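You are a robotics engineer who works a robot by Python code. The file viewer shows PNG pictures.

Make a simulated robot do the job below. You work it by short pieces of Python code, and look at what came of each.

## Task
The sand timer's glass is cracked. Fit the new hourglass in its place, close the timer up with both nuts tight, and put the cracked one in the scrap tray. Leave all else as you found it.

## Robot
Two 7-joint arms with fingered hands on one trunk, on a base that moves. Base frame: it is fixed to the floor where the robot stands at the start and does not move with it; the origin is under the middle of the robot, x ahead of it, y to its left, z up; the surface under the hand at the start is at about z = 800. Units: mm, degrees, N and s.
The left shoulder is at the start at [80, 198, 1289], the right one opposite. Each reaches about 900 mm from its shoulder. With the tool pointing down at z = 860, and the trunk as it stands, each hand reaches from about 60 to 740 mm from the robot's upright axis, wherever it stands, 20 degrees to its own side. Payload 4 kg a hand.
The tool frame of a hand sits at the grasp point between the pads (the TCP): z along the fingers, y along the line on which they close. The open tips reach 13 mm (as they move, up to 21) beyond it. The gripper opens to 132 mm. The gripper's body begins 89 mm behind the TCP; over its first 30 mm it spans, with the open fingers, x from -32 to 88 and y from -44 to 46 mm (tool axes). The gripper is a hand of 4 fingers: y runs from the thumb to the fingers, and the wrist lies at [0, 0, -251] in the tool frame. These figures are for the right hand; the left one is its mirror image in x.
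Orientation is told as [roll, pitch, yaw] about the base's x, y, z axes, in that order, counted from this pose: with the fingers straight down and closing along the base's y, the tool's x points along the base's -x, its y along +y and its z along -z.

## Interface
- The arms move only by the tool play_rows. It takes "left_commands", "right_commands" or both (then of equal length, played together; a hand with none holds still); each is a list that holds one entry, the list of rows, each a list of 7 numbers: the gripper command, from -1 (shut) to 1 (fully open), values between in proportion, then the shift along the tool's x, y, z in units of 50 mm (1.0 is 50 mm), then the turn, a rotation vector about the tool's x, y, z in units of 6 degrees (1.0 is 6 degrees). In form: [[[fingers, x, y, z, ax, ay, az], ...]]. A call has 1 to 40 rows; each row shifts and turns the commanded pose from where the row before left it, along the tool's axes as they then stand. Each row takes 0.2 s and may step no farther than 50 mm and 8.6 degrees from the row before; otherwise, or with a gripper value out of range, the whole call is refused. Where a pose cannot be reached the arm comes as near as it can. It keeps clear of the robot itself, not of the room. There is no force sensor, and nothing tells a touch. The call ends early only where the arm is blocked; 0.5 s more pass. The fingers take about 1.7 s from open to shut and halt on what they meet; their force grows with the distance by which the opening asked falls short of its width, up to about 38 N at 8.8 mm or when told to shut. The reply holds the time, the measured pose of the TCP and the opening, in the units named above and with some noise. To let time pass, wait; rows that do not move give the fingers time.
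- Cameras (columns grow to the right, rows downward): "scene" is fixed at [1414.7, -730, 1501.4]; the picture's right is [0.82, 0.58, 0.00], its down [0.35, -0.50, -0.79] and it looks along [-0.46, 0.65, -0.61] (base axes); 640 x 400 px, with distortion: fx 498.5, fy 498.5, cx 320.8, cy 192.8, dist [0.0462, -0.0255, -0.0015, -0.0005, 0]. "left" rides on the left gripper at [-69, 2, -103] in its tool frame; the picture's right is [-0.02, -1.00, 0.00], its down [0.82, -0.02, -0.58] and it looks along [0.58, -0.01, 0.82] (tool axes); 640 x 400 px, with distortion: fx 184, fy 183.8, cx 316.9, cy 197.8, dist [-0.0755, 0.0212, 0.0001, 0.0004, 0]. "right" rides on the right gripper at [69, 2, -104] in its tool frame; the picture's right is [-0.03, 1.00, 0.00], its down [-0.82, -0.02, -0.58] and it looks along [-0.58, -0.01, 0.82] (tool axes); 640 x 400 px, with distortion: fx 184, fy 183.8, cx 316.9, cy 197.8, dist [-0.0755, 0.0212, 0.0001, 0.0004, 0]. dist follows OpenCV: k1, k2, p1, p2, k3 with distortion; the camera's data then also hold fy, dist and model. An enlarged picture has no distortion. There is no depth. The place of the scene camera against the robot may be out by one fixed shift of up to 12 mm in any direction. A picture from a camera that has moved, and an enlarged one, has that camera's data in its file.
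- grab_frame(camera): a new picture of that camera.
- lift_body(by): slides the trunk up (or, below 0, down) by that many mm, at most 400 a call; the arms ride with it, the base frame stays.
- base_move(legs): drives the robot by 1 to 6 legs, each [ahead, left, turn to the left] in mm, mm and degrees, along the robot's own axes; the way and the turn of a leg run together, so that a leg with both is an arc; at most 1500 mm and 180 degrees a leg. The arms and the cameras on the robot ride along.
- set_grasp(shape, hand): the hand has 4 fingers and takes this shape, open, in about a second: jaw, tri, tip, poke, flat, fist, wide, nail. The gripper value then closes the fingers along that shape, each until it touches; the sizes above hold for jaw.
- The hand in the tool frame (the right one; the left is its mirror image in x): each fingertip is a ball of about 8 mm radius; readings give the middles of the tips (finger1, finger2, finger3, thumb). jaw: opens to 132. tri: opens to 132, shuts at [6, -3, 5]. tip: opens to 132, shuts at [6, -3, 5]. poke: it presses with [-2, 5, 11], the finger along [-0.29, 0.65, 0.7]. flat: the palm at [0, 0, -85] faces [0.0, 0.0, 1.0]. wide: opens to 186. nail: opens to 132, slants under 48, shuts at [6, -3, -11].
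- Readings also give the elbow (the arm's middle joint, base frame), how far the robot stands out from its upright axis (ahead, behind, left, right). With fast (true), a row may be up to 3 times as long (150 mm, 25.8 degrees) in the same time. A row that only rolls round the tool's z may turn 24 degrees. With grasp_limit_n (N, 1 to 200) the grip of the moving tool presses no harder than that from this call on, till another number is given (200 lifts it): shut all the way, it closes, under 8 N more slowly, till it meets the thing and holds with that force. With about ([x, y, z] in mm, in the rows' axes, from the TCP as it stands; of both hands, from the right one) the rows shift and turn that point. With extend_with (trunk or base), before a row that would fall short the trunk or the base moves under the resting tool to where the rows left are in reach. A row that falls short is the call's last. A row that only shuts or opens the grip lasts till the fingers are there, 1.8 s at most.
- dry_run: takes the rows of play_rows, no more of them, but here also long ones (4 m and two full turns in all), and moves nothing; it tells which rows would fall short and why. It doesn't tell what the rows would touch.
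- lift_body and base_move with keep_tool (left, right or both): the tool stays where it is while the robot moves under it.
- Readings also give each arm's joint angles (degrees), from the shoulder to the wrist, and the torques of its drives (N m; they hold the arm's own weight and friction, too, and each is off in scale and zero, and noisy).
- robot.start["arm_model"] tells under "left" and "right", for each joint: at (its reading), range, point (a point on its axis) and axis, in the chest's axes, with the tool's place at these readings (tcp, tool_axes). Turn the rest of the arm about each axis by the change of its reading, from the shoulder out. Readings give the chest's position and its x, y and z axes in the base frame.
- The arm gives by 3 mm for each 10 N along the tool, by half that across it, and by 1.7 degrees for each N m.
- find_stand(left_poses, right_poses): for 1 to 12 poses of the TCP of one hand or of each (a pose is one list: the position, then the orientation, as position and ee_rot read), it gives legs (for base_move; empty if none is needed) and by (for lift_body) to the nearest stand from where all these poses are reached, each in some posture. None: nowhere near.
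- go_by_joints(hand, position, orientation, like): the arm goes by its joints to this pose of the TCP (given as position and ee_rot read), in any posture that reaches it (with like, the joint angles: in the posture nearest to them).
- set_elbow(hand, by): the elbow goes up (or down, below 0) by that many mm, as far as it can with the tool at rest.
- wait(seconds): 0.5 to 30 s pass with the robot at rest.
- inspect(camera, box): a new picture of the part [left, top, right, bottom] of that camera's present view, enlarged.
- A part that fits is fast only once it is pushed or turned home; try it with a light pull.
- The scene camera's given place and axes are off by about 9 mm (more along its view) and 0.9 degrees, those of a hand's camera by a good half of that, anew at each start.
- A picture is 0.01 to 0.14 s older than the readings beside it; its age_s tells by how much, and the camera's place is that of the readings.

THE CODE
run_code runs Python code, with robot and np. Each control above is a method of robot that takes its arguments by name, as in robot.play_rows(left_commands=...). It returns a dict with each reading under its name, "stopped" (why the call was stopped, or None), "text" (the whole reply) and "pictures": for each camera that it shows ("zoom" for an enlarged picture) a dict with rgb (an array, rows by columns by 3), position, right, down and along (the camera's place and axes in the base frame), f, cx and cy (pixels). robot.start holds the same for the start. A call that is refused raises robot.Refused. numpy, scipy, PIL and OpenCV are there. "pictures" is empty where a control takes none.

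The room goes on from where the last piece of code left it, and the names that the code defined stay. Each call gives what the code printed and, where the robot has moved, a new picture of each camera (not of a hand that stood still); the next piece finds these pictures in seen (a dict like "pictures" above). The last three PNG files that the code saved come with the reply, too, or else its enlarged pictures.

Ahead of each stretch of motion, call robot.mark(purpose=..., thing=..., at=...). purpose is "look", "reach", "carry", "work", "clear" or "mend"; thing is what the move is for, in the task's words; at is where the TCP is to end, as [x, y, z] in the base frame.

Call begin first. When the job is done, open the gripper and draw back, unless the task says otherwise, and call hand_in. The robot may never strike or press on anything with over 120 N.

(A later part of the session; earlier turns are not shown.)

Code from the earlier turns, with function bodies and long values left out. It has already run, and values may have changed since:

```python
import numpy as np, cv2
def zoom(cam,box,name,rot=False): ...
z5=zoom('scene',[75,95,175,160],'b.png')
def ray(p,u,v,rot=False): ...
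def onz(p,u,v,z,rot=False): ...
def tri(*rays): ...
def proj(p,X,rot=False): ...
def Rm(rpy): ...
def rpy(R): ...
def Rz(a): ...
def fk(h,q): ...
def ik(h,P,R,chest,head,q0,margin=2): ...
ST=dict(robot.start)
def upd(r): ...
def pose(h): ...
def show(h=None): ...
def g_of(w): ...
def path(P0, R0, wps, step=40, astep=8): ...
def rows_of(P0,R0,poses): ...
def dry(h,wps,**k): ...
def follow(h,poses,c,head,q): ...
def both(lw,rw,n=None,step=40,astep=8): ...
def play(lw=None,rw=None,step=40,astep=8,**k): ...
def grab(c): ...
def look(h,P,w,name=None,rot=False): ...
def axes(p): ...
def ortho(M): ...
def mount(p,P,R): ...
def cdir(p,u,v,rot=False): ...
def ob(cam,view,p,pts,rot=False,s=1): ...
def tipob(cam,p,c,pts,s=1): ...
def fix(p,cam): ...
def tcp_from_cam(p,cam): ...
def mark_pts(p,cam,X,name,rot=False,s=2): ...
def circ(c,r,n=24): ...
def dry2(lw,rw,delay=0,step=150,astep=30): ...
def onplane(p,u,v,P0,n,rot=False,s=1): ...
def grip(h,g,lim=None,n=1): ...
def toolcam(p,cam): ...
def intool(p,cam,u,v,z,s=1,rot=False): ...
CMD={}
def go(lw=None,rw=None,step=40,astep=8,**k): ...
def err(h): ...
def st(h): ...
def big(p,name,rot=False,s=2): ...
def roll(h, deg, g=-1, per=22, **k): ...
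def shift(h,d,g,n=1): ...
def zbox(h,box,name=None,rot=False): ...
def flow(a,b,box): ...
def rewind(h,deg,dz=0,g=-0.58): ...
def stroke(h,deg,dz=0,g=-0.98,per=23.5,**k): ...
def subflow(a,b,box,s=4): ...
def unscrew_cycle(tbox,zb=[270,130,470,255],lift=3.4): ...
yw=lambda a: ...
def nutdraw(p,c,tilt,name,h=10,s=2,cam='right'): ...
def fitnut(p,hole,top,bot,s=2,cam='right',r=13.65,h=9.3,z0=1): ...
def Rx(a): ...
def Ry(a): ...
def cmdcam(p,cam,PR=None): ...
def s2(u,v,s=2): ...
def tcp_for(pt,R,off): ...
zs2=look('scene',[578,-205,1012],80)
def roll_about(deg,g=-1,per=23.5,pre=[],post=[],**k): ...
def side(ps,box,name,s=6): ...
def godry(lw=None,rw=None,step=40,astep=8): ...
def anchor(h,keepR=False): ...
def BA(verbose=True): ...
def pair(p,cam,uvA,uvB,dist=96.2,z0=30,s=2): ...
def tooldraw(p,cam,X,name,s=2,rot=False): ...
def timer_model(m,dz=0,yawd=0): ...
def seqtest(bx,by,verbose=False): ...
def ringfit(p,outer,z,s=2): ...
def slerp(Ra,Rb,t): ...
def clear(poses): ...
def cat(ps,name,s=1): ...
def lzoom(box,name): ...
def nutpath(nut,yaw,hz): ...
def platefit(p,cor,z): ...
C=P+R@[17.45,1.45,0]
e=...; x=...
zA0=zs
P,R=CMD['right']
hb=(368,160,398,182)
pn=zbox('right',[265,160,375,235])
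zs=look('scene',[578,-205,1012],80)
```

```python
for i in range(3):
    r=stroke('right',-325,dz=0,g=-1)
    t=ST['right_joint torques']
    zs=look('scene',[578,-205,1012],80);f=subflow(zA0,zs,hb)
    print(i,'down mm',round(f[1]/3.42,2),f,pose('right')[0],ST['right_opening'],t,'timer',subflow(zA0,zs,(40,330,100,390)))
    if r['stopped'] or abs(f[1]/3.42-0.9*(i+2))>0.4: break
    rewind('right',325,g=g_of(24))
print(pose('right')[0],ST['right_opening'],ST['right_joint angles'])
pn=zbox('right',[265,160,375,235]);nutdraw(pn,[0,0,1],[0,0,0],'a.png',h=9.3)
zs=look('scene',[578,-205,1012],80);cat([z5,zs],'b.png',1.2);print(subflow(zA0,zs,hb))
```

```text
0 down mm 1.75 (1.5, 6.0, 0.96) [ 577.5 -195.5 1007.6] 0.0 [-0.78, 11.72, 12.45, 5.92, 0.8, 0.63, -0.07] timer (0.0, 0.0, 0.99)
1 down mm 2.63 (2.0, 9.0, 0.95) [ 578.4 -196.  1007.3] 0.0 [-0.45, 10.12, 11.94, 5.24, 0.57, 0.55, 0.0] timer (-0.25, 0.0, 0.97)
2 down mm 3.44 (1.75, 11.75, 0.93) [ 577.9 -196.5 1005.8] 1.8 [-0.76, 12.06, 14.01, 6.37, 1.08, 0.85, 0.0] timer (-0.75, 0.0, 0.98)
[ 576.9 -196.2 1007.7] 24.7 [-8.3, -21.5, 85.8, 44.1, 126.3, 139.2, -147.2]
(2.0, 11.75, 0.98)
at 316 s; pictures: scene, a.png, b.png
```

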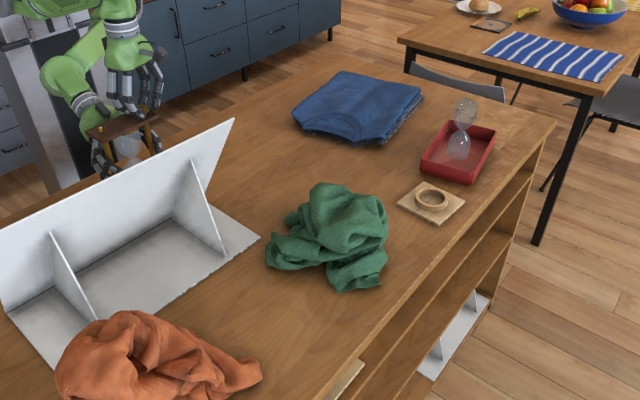

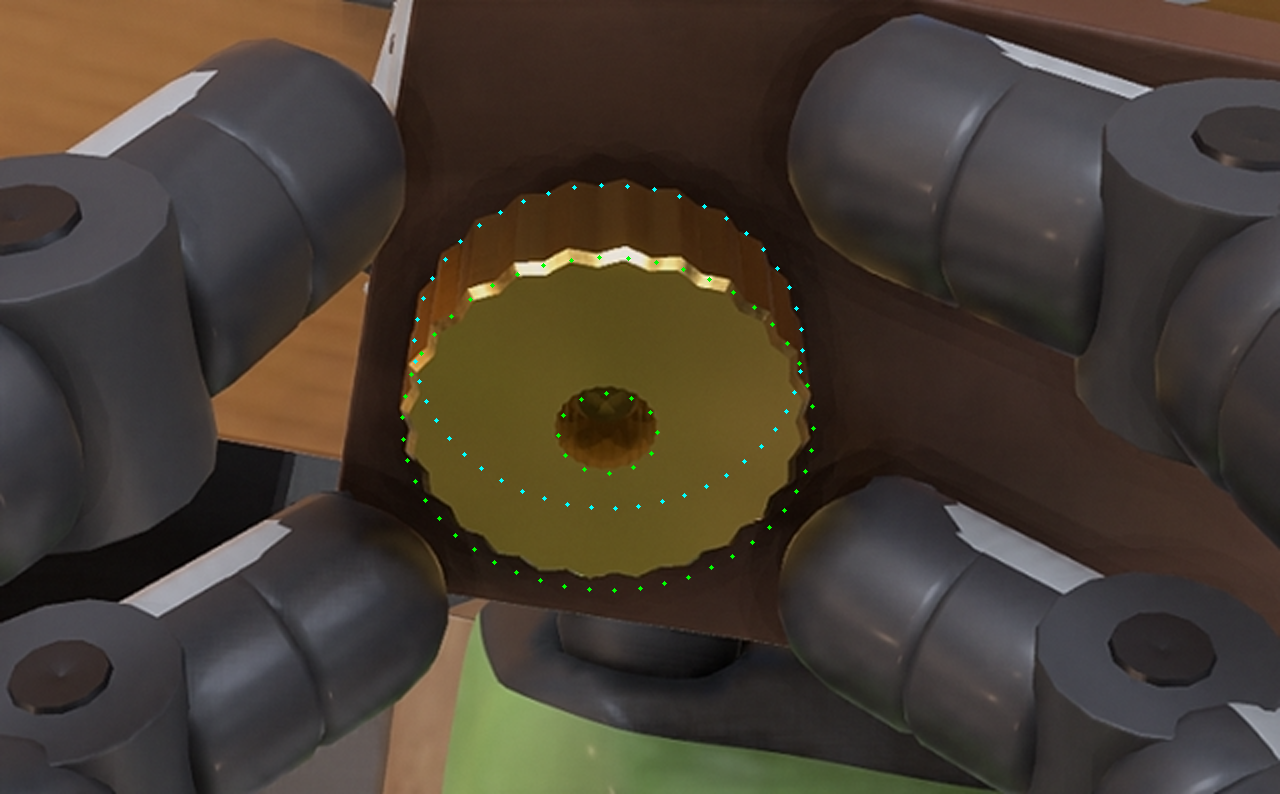

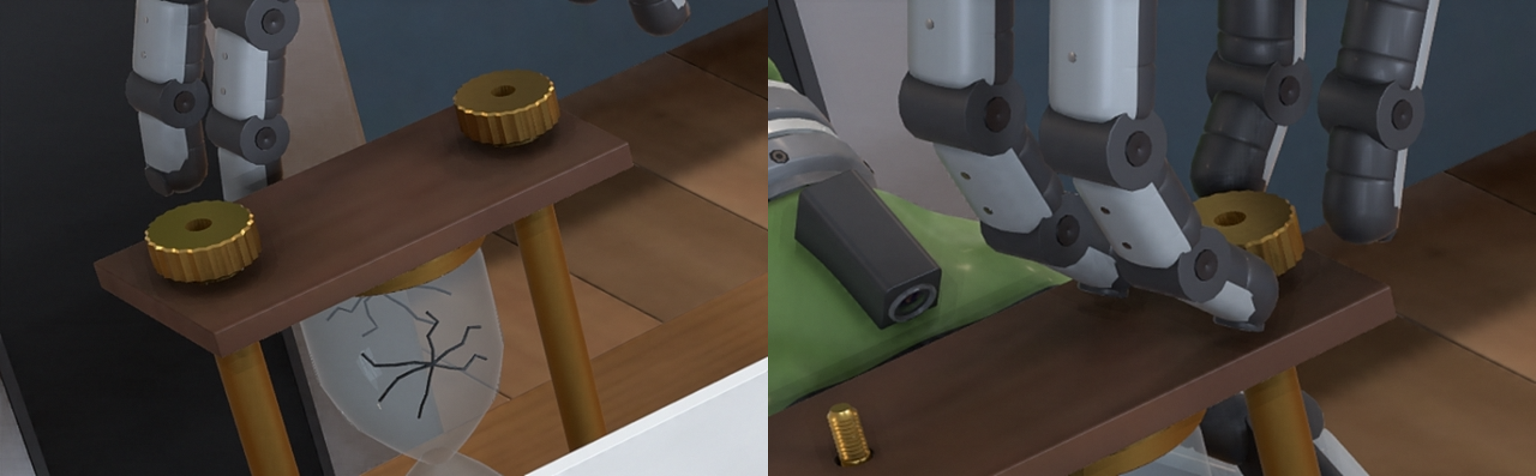

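```python
def tq(n=6):
    T=[]
    for i in range(n):
        upd(robot.grab_frame(camera='scene'));T.append(ST['right_joint torques'])
    return np.mean(T,0)
stroke('right',-141,dz=-0.6,g=-1,grasp_limit_n=28)
print(pose('right')[0],ST['right_ee_rot'],ST['right_opening'],ST['right_fingertips'],ST['right_joint torques'],tq())
pn0=zbox('right',[285,175,350,225])
roll('right',-47,per=16)
print(pose('right')[0],ST['right_ee_rot'],rpy(CMD['right'][1]),ST['right_opening'],ST['right_fingertips'],ST['right_joint torques'],tq())
pn1=zbox('right',[285,175,350,225]);cat([pn0,pn1],'a.png',1.2)
zs=look('scene',[578,-205,1012],80);big(zs,'b.png');print(subflow(zA0,zs,hb),subflow(zA0,zs,(40,330,100,390)))
```

```text
[ 577.5 -195.7 1006.4] [0.2, 0.0, 50.8] 0.0 [[19.0, 5.1, 3.3], [-18.2, 5.4, 4.1], [-17.1, -4.1, 3.8], [19.2, -4.3, 2.7]] [0.36, 12.38, 13.28, 5.71, 0.22, 0.09, -0.07] [ 0.36 12.38 13.28  5.71  0.22  0.09 -0.07]
[ 577.6 -195.6 1006.8] [-0.1, 0.1, 4.1] [0. 0. 4.] 0.0 [[19.0, 5.1, 3.3], [-18.2, 5.4, 4.1], [-17.1, -4.1, 3.8], [19.2, -4.3, 2.7]] [1.05, 11.34, 14.33, 6.69, -0.06, -0.02, -0.1] [ 1.05 11.34 14.33  6.69 -0.06 -0.02 -0.1 ]
(3.5, -3.5, 0.41) (-0.75, 0.0, 0.93)
at 321 s; pictures: scene, right, a.png, b.png
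```

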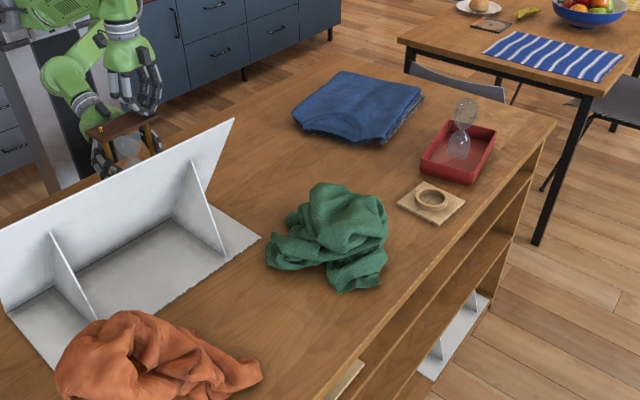

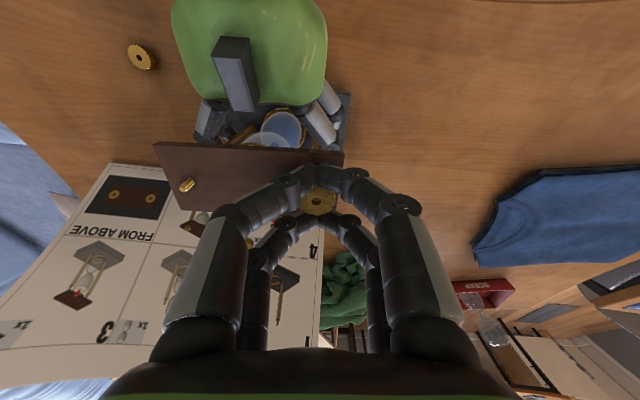

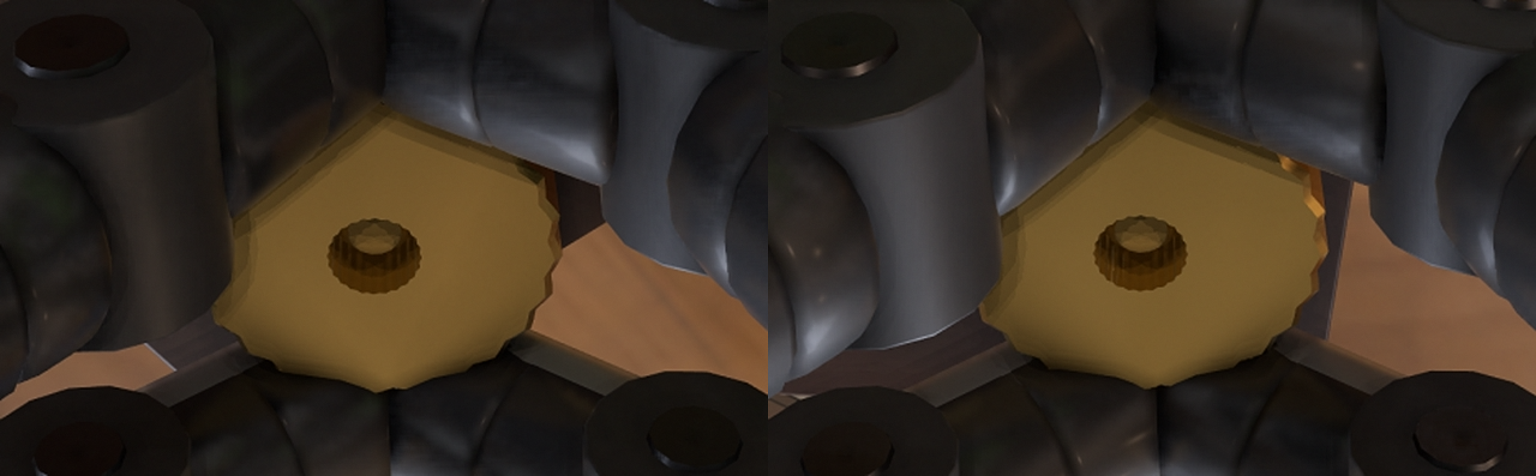

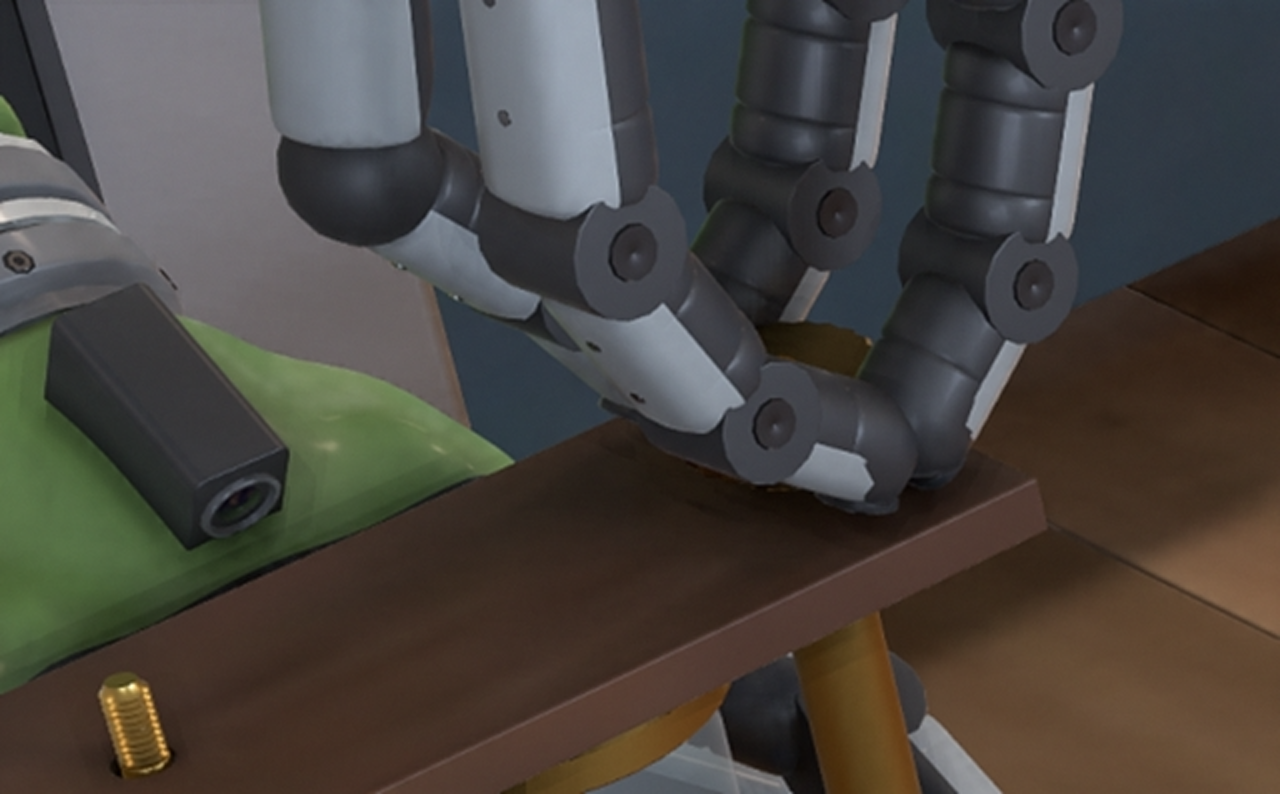

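```python
ims=[pn1]
for i in range(3):
    roll('right',-22,per=11)
    print(pose('right')[0],ST['right_ee_rot'],rpy(CMD['right'][1])[2],ST['right_fingertips'],ST['right_joint torques'],ST['left_joint torques'])
    ims.append(zbox('right',[285,175,350,225]))
    if ST['right_joint torques'][6]>0.1: break
cat(ims[:2],'a.png',1.2)
if len(ims)>2: cat(ims[2:],'b.png',1.2)
zs=look('scene',[578,-205,1012],80);big(zs,'c.png');print(subflow(zA0,zs,hb),subflow(zA0,zs,(40,330,100,390)))
```

```text
[ 577.9 -195.6 1006.8] [0.0, 0.3, -17.8] -17.99999999999999 [[19.0, 5.1, 3.3], [-18.2, 5.4, 4.1], [-17.1, -4.1, 3.8], [19.2, -4.3, 2.7]] [1.36, 11.92, 14.57, 6.72, -0.16, -0.08, -0.01] [-0.93, 11.35, 10.88, 7.97, -0.55, 0.08, 0.16]
[ 578.3 -194.9 1007.9] [-0.2, -0.1, -40.1] -39.999999999999986 [[17.8, 4.2, 4.1], [-18.1, 5.0, 5.6], [-17.1, -4.1, 3.8], [19.2, -0.4, 0.9]] [0.12, 10.72, 12.23, 5.53, 0.1, 0.51, -0.05] [-0.15, 10.98, 9.94, 7.3, -0.56, 0.08, 0.18]
[ 577.8 -195.4 1007.8] [-0.1, 0.0, -61.8] -61.999999999999986 [[17.8, 4.2, 4.1], [-17.2, 4.2, 4.2], [-18.3, -2.5, 2.7], [19.2, -0.4, 0.9]] [-0.13, 10.84, 11.71, 5.23, 0.63, 0.32, 0.17] [-1.52, 11.42, 10.1, 6.09, -0.12, 0.51, 0.34]
(26.0, 28.0, 0.48) (-1.0, 0.0, 0.97)
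at 323 s; pictures: scene, right, a.png, b.png, c.png
```

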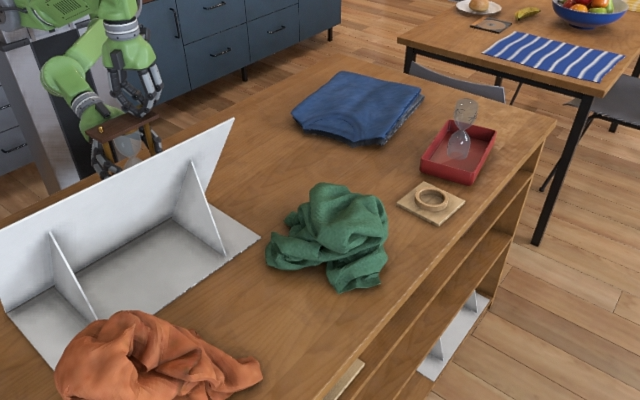

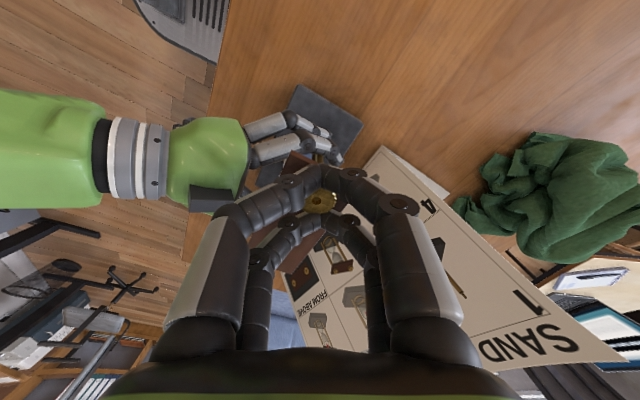

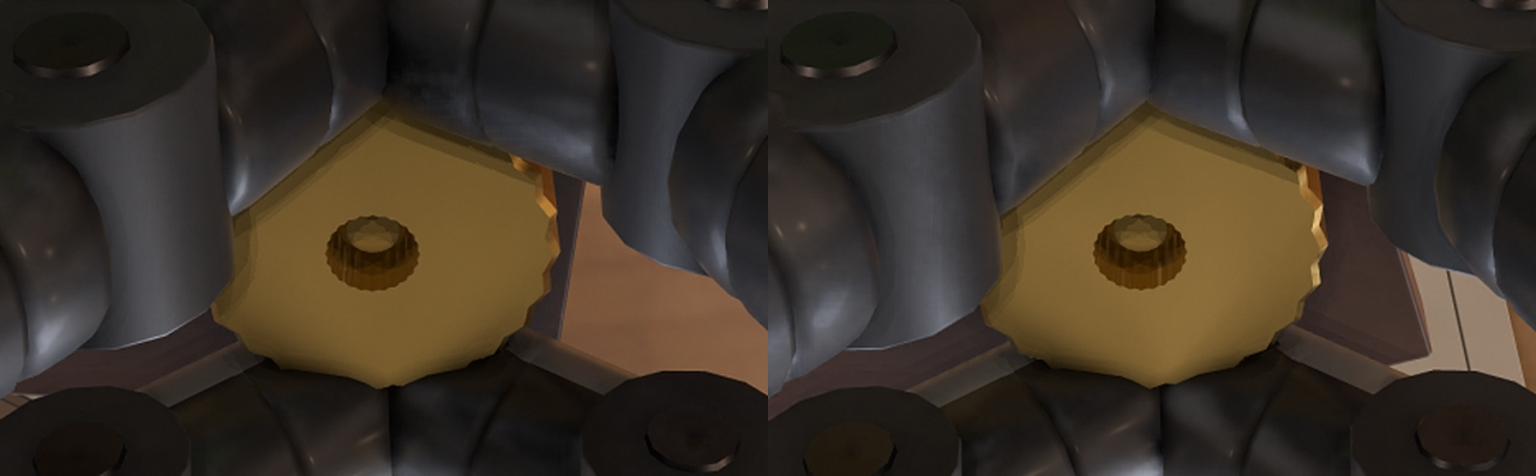

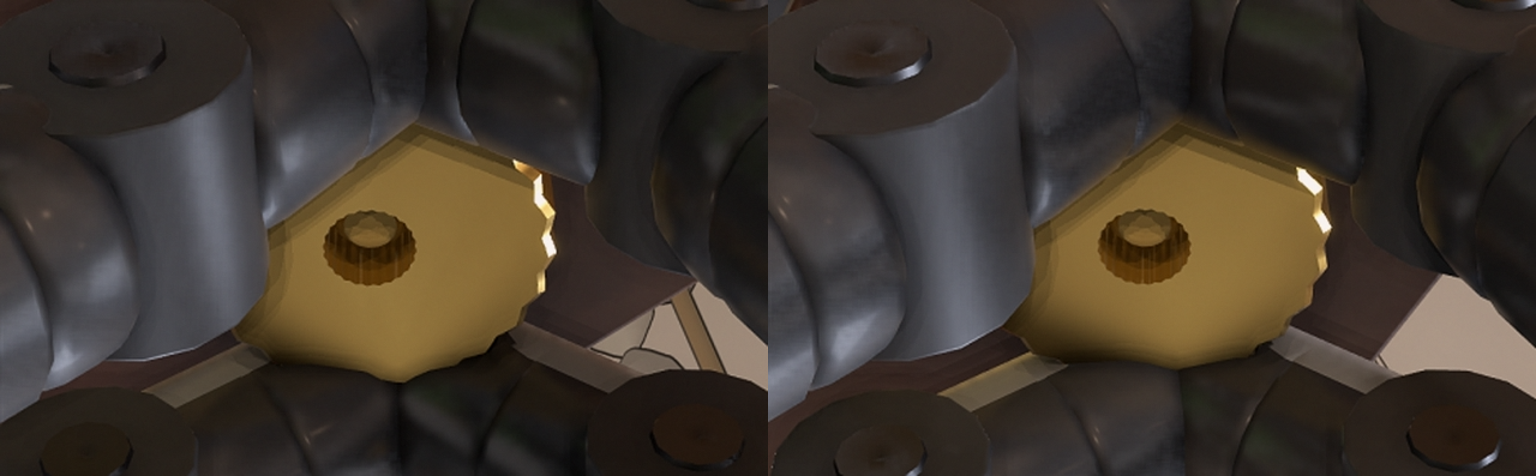

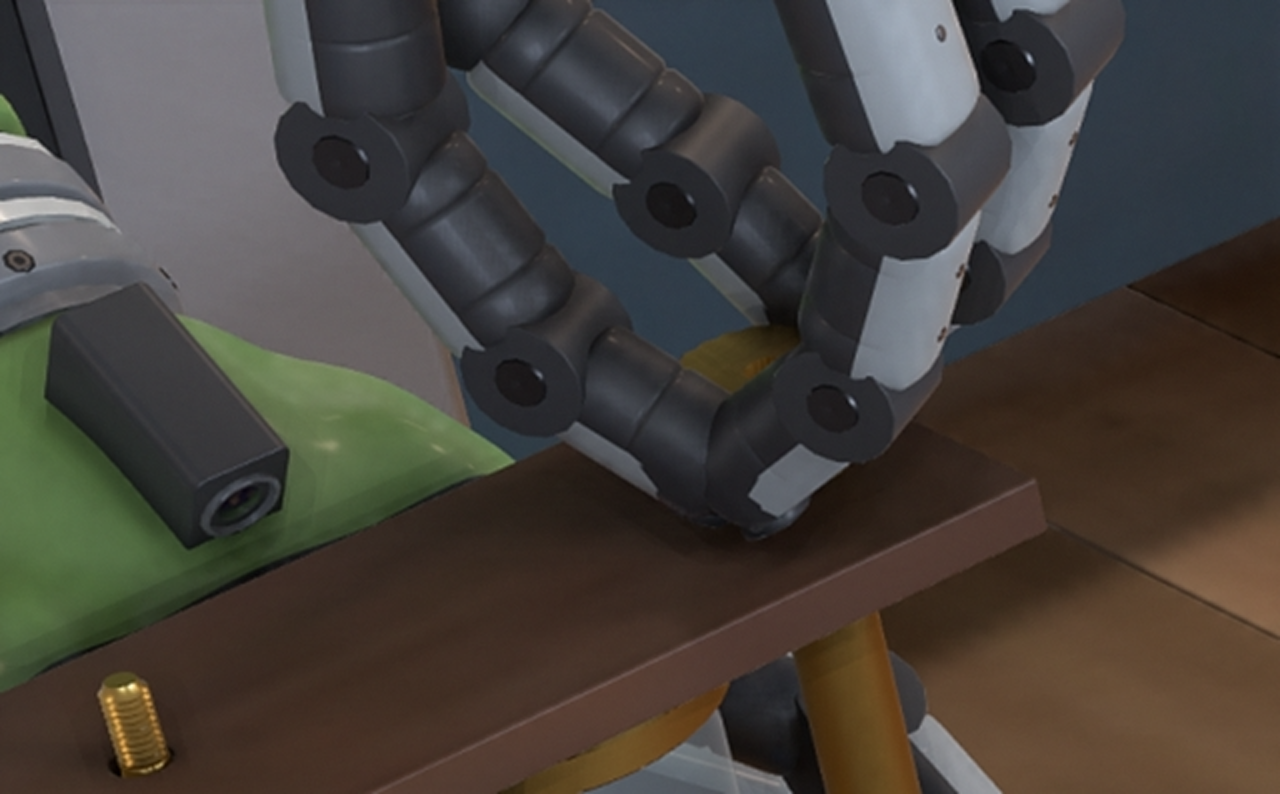

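```python
rewind('right',66,g=g_of(24))
print(pose('right')[0],ST['right_opening'],ST['right_joint torques'])
pk0=zbox('right',[285,175,350,225]);pk0['PR']=pose('right');nutdraw(pk0,[0,0,1.3],[0,0,0],'a.png',h=9.3)
zk0=look('scene',[578,-205,1012],80);big(zk0,'b.png');print(subflow(zA0,zk0,hb))
```

```text
[ 576.7 -195.  1007.3] 23.9 [0.35, 9.75, 12.37, 5.74, 0.18, -0.01, -0.01]
(2.25, 13.75, 0.99)
at 326 s; pictures: scene, right, a.png, b.png
```

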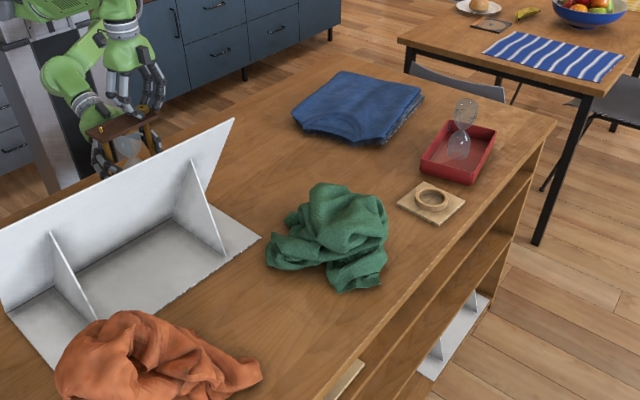

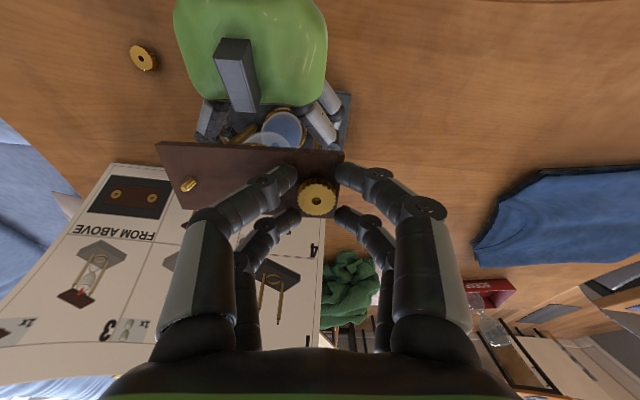

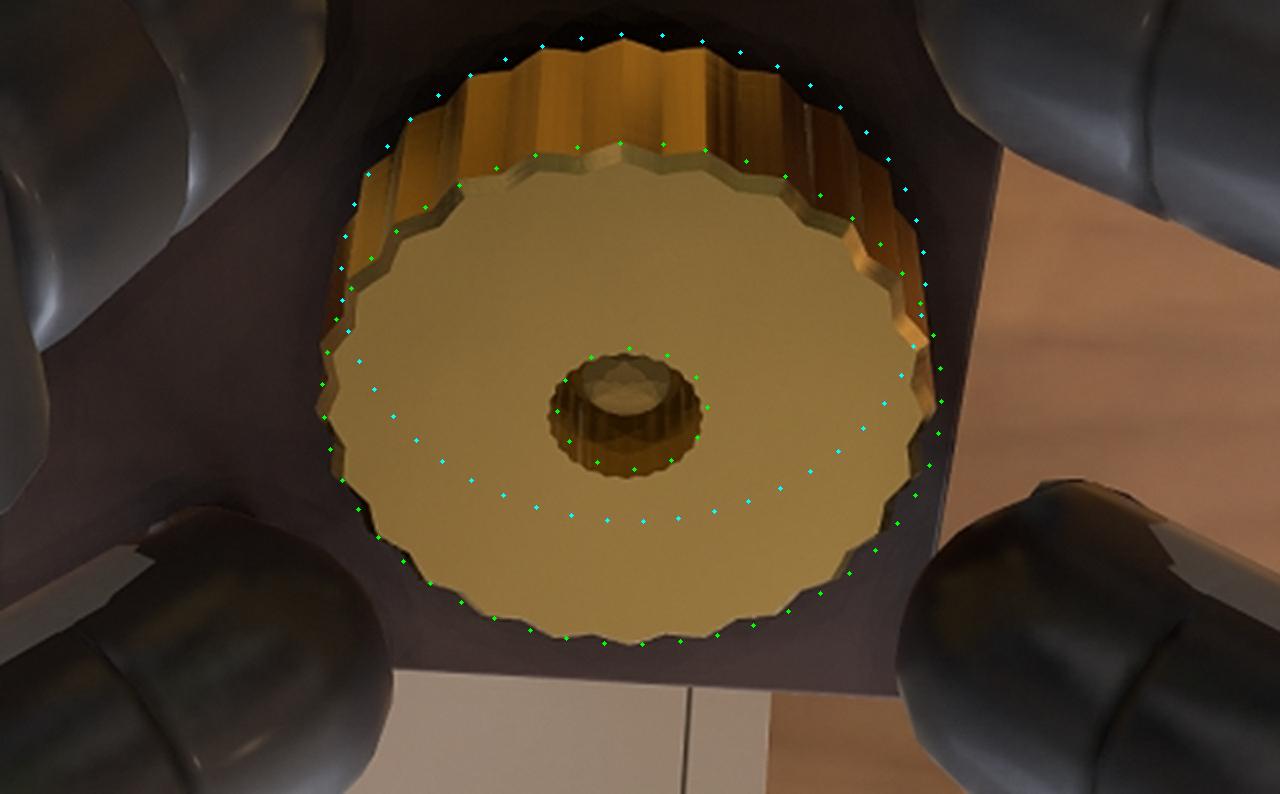

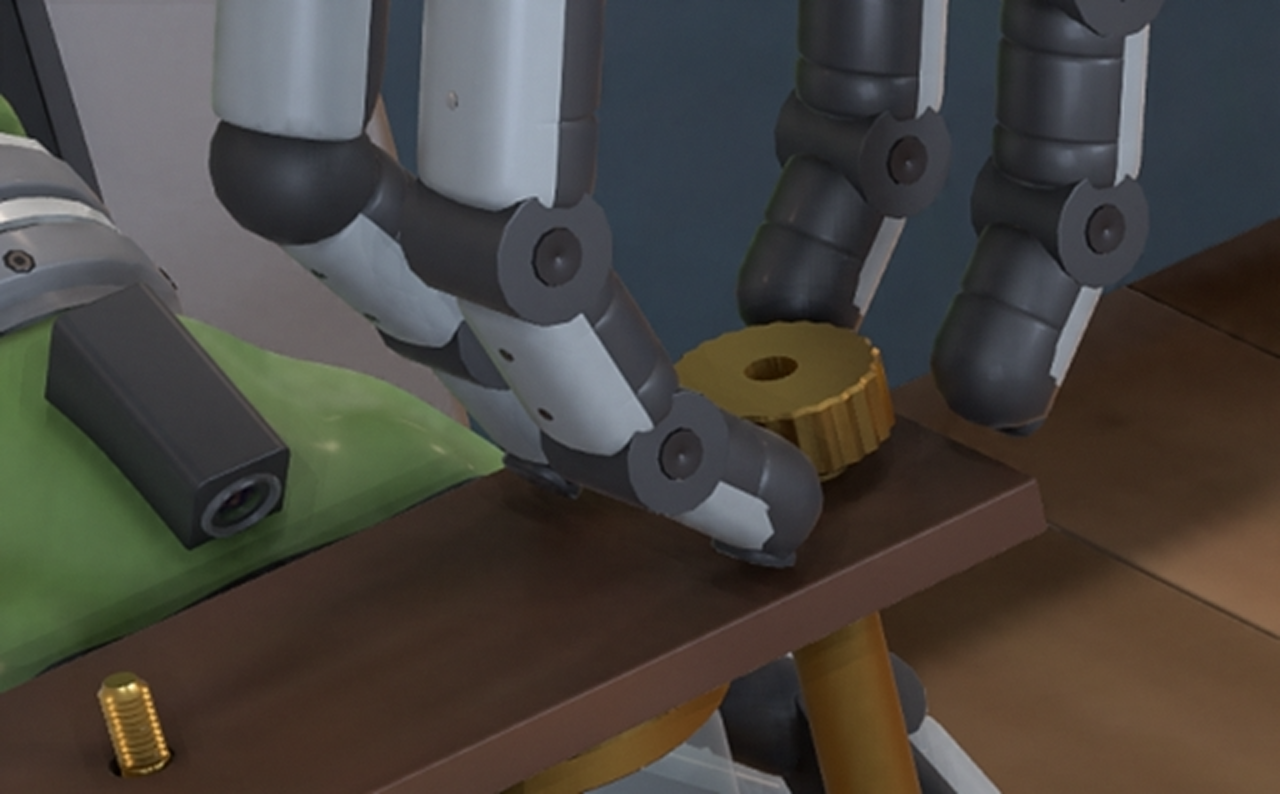

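```python
P,R=CMD['right']
go(rw=[(P+R@[-0.2,-0.2,0.8],R,g_of(16),1)])
grip('right',-1,40,n=3)
print(pose('right')[0],ST['right_fingertips'],ST['right_joint torques'])
ims=[zbox('right',[285,175,350,225])]
for i in range(3):
    roll('right',-10,per=10)
    print(pose('right')[0],ST['right_ee_rot'],round(rpy(CMD['right'][1])[2],1),ST['right_fingertips'],ST['right_joint torques'],ST['left_joint torques'])
    ims.append(zbox('right',[285,175,350,225]))
cat(ims[:2],'a.png',1.2);cat(ims[2:],'b.png',1.2)
zs=look('scene',[578,-205,1012],80);big(zs,'c.png');print(subflow(zA0,zs,(40,330,100,390)))
```

```text
[ 577.  -196.3 1008.4] [[17.7, 8.0, 5.5], [-16.8, 9.2, 5.4], [-18.2, -6.7, 7.0], [18.6, -5.9, 6.1]] [-0.44, 8.96, 10.66, 4.33, 0.58, 0.23, -0.11]
[ 578.6 -195.4 1007.2] [-0.3, 0.2, -6.1] -6.0 [[17.8, 3.9, 3.2], [-18.1, 4.2, 3.0], [-18.5, -4.7, 3.1], [19.9, -0.6, 3.1]] [0.66, 9.81, 12.4, 4.93, -0.04, 0.18, 0.03] [-0.43, 11.79, 10.47, 7.67, -0.92, -0.03, 0.21]
[ 577.3 -195.7 1005.7] [0.1, 0.1, -15.8] -16.0 [[17.8, 3.9, 3.2], [-18.0, 2.1, 3.3], [-17.8, -2.7, 3.9], [18.6, -0.1, 3.8]] [0.21, 9.83, 11.9, 5.33, 0.42, 0.52, 0.07] [-0.56, 12.21, 10.81, 7.6, -0.93, 0.09, 0.13]
[ 579.3 -194.6 1006.3] [0.2, 0.2, -25.8] -26.0 [[17.8, 3.9, 3.2], [-18.0, 2.1, 3.3], [-17.8, -2.7, 3.9], [19.6, -0.2, 1.4]] [0.94, 8.15, 12.01, 5.19, -0.21, 0.46, 0.07] [-0.11, 11.83, 10.25, 7.7, -1.11, -0.3, 0.25]
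(-1.0, -0.25, 0.95)
at 330 s; pictures: scene, right, a.png, b.png, c.png
```

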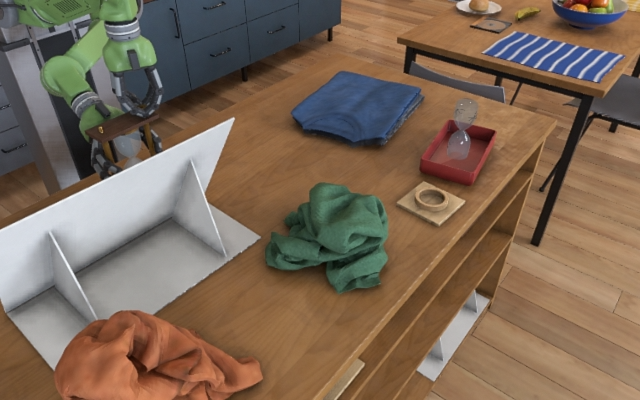

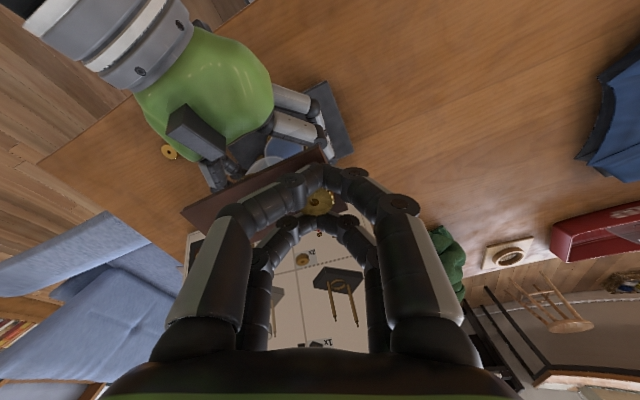

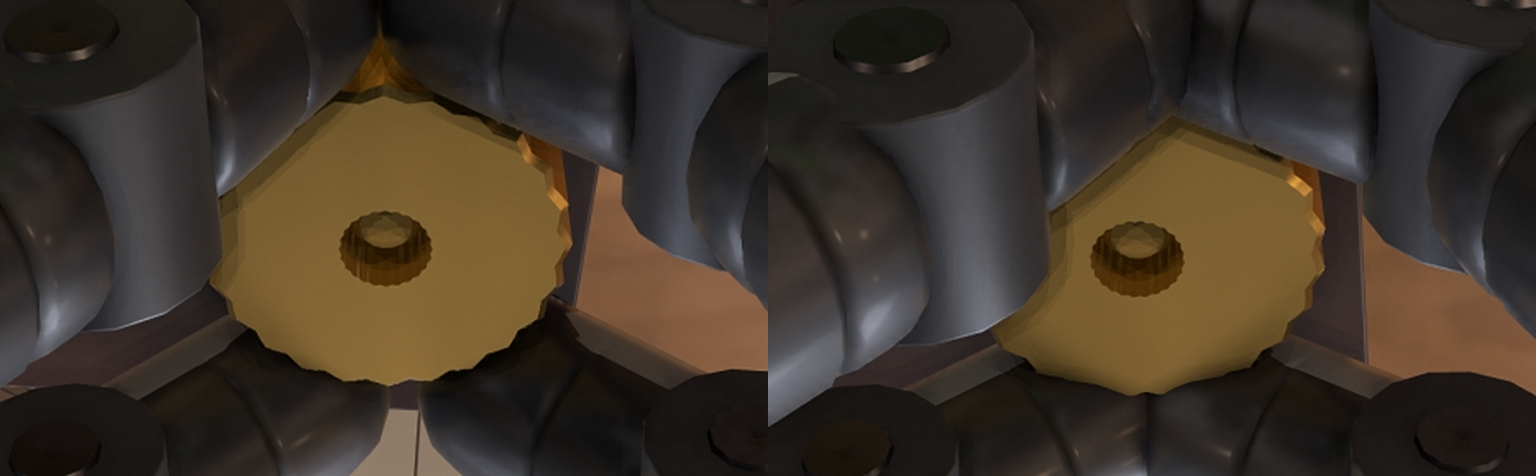

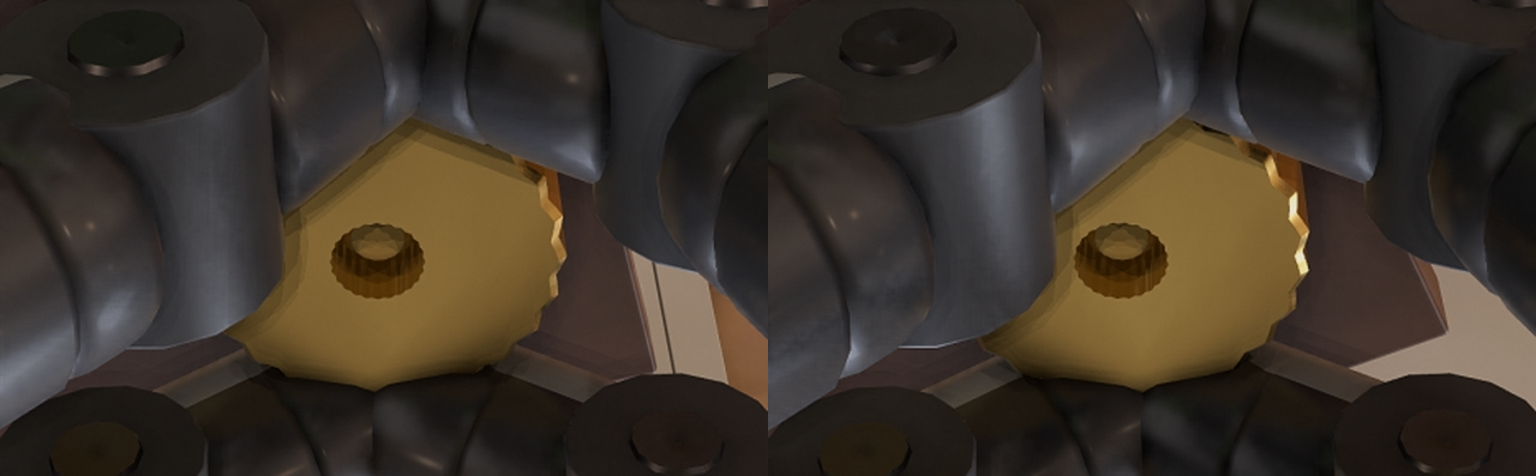

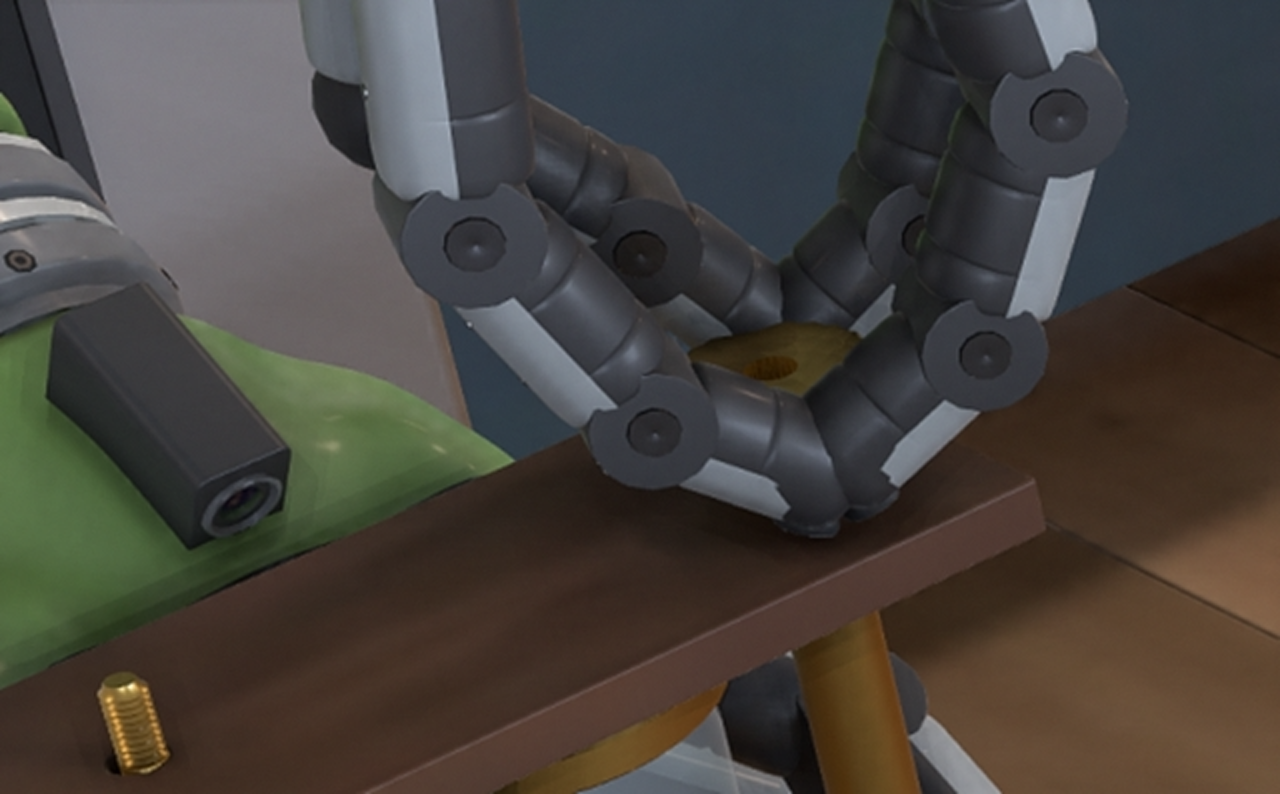

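```python
grip('right',g_of(34))
print(pose('right')[0],ST['right_ee_rot'],ST['right_joint torques'])
pk1=zbox('right',[285,175,350,225]);pk1['PR']=pose('right');nutdraw(pk1,[0,0,1.0],[0,0,0],'a.png',h=9.3)
zk1=look('scene',[578,-205,1012],80);print(subflow(zA0,zk1,hb))
z5b=look('scene',[576,-244,995],100)
print([(k,z5[k]) for k in('f','cx','cy')],[(k,z5b[k]) for k in('f','cx','cy')])
def crop(p,P,w=70,s=5):
    u,v=proj(p,np.array(P,float))[0];k=p['f']/3190.
    M=np.array([[s/k,0,w*s-u*s/k],[0,s/k,w*s*.8-v*s/k]])
    return dict(rgb=cv2.warpAffine(p['rgb'],M,(2*w*s,int(1.6*w*s)),flags=cv2.INTER_CUBIC))
cat([crop(z5,[578.6,-195.8,1003]),crop(z5b,[578.6,-195.8,1003])],'b.png')
cat([crop(zk0,[578.6,-195.8,1003]),crop(zk1,[578.6,-195.8,1003])],'c.png')
```

```text
[ 578.  -196.4 1007.4] [0.2, 0.1, -25.8] [0.61, 9.23, 11.41, 5.04, 0.03, -0.08, -0.1]
(2.0, 13.75, 0.99)
[('f', 3049.7), ('cx', 1507.0), ('cy', 594.1)] [('f', 3197.6), ('cx', 1602.3), ('cy', 635.2)]
at 331 s; pictures: scene, right, a.png, b.png, c.png
```

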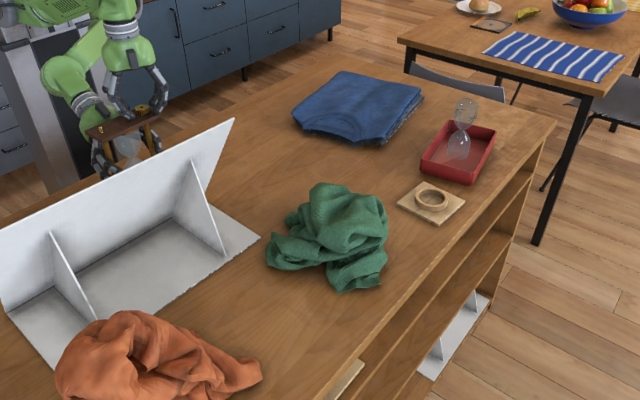

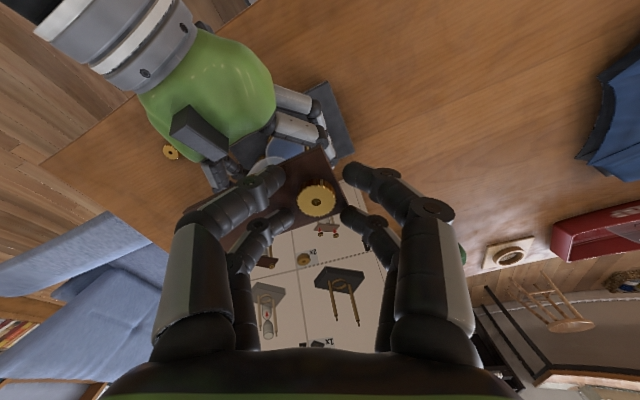

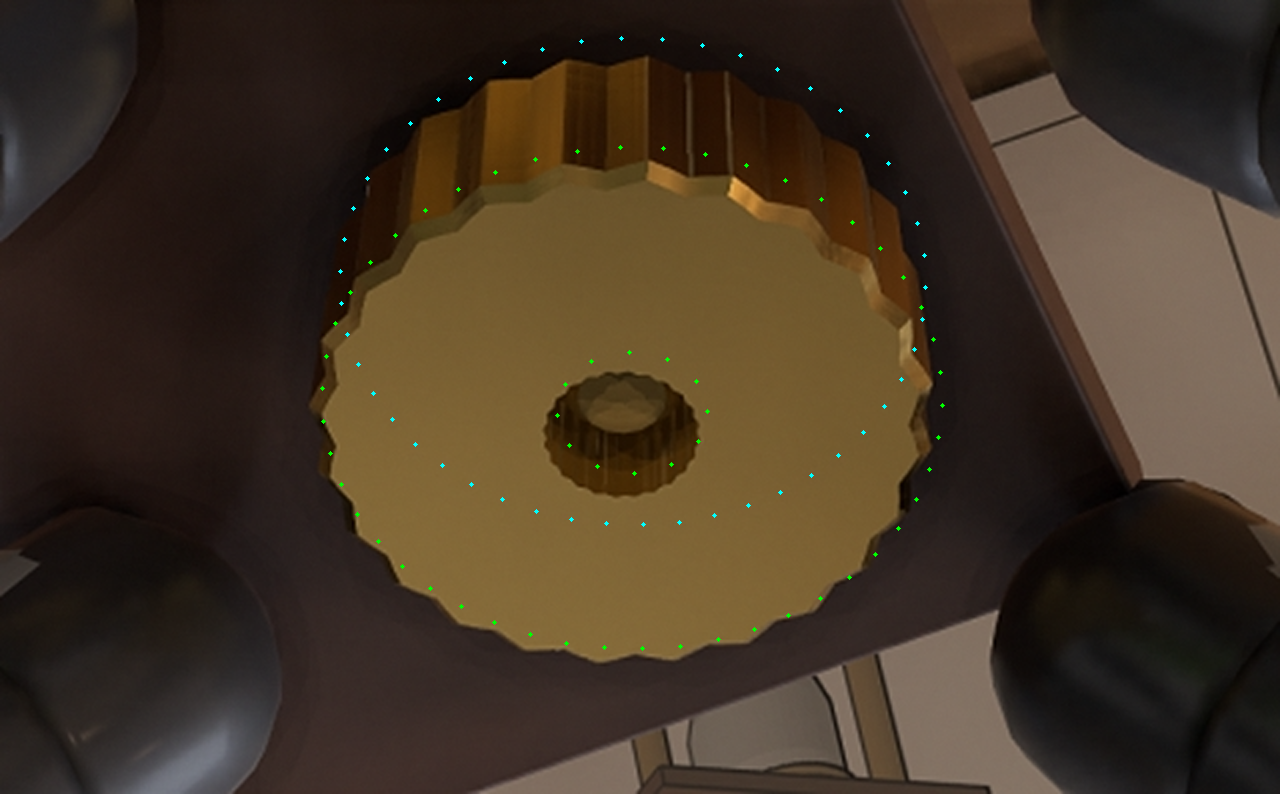

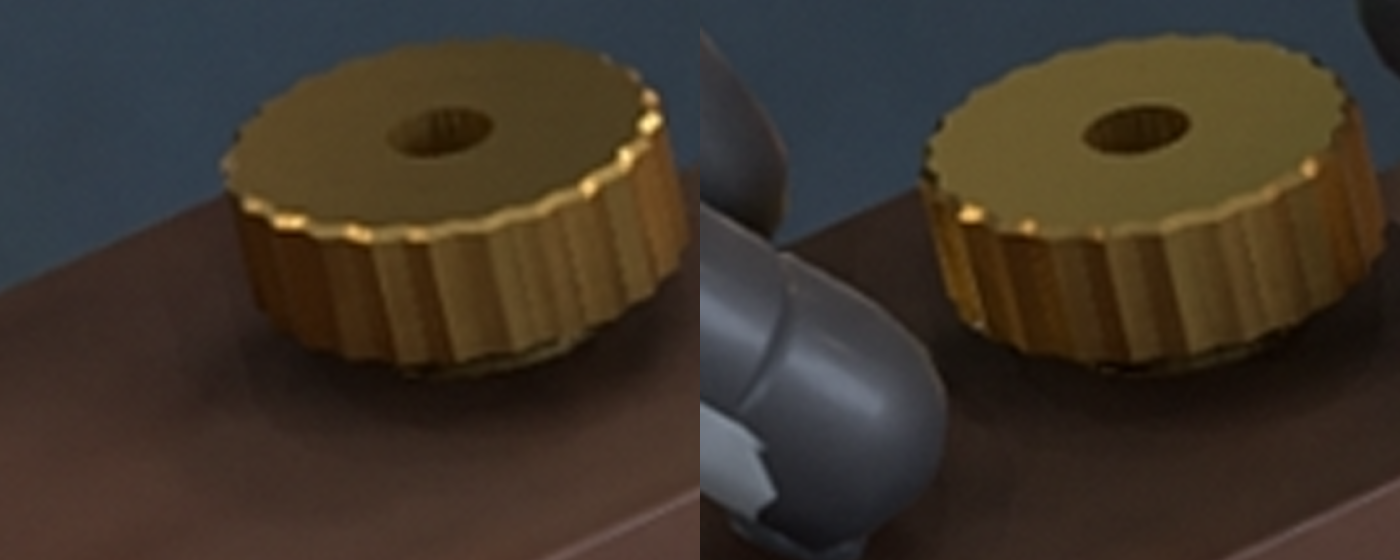

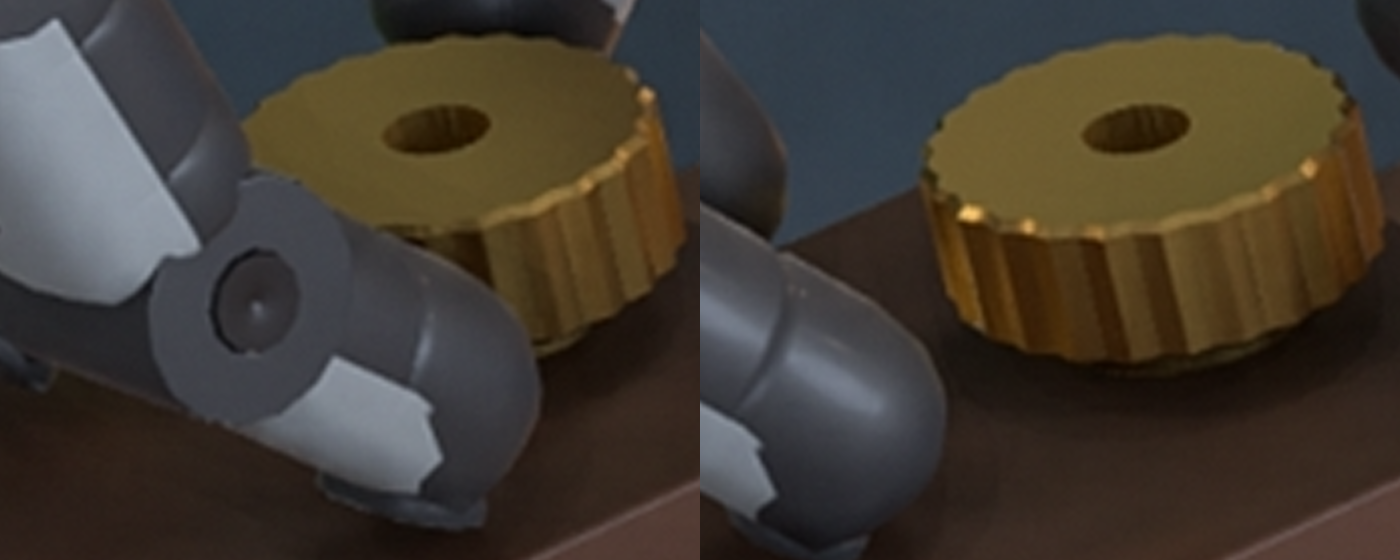

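```python
P,R=CMD['right']
go(rw=[(P+R@[-18.7,-0.3,0],R,g_of(34),2)])
pq=zbox('right',[285,150,350,200]);nutdraw(pq,[18,0,1.0],[0,0,0],'a.png',h=9.3)
print(pose('right')[0],ST['right_joint torques'])
```

```text
[ 595.4 -204.  1008.1] [0.55, 10.36, 12.72, 5.18, 0.17, -0.04, -0.03]
at 332 s; pictures: scene, right, a.png
```

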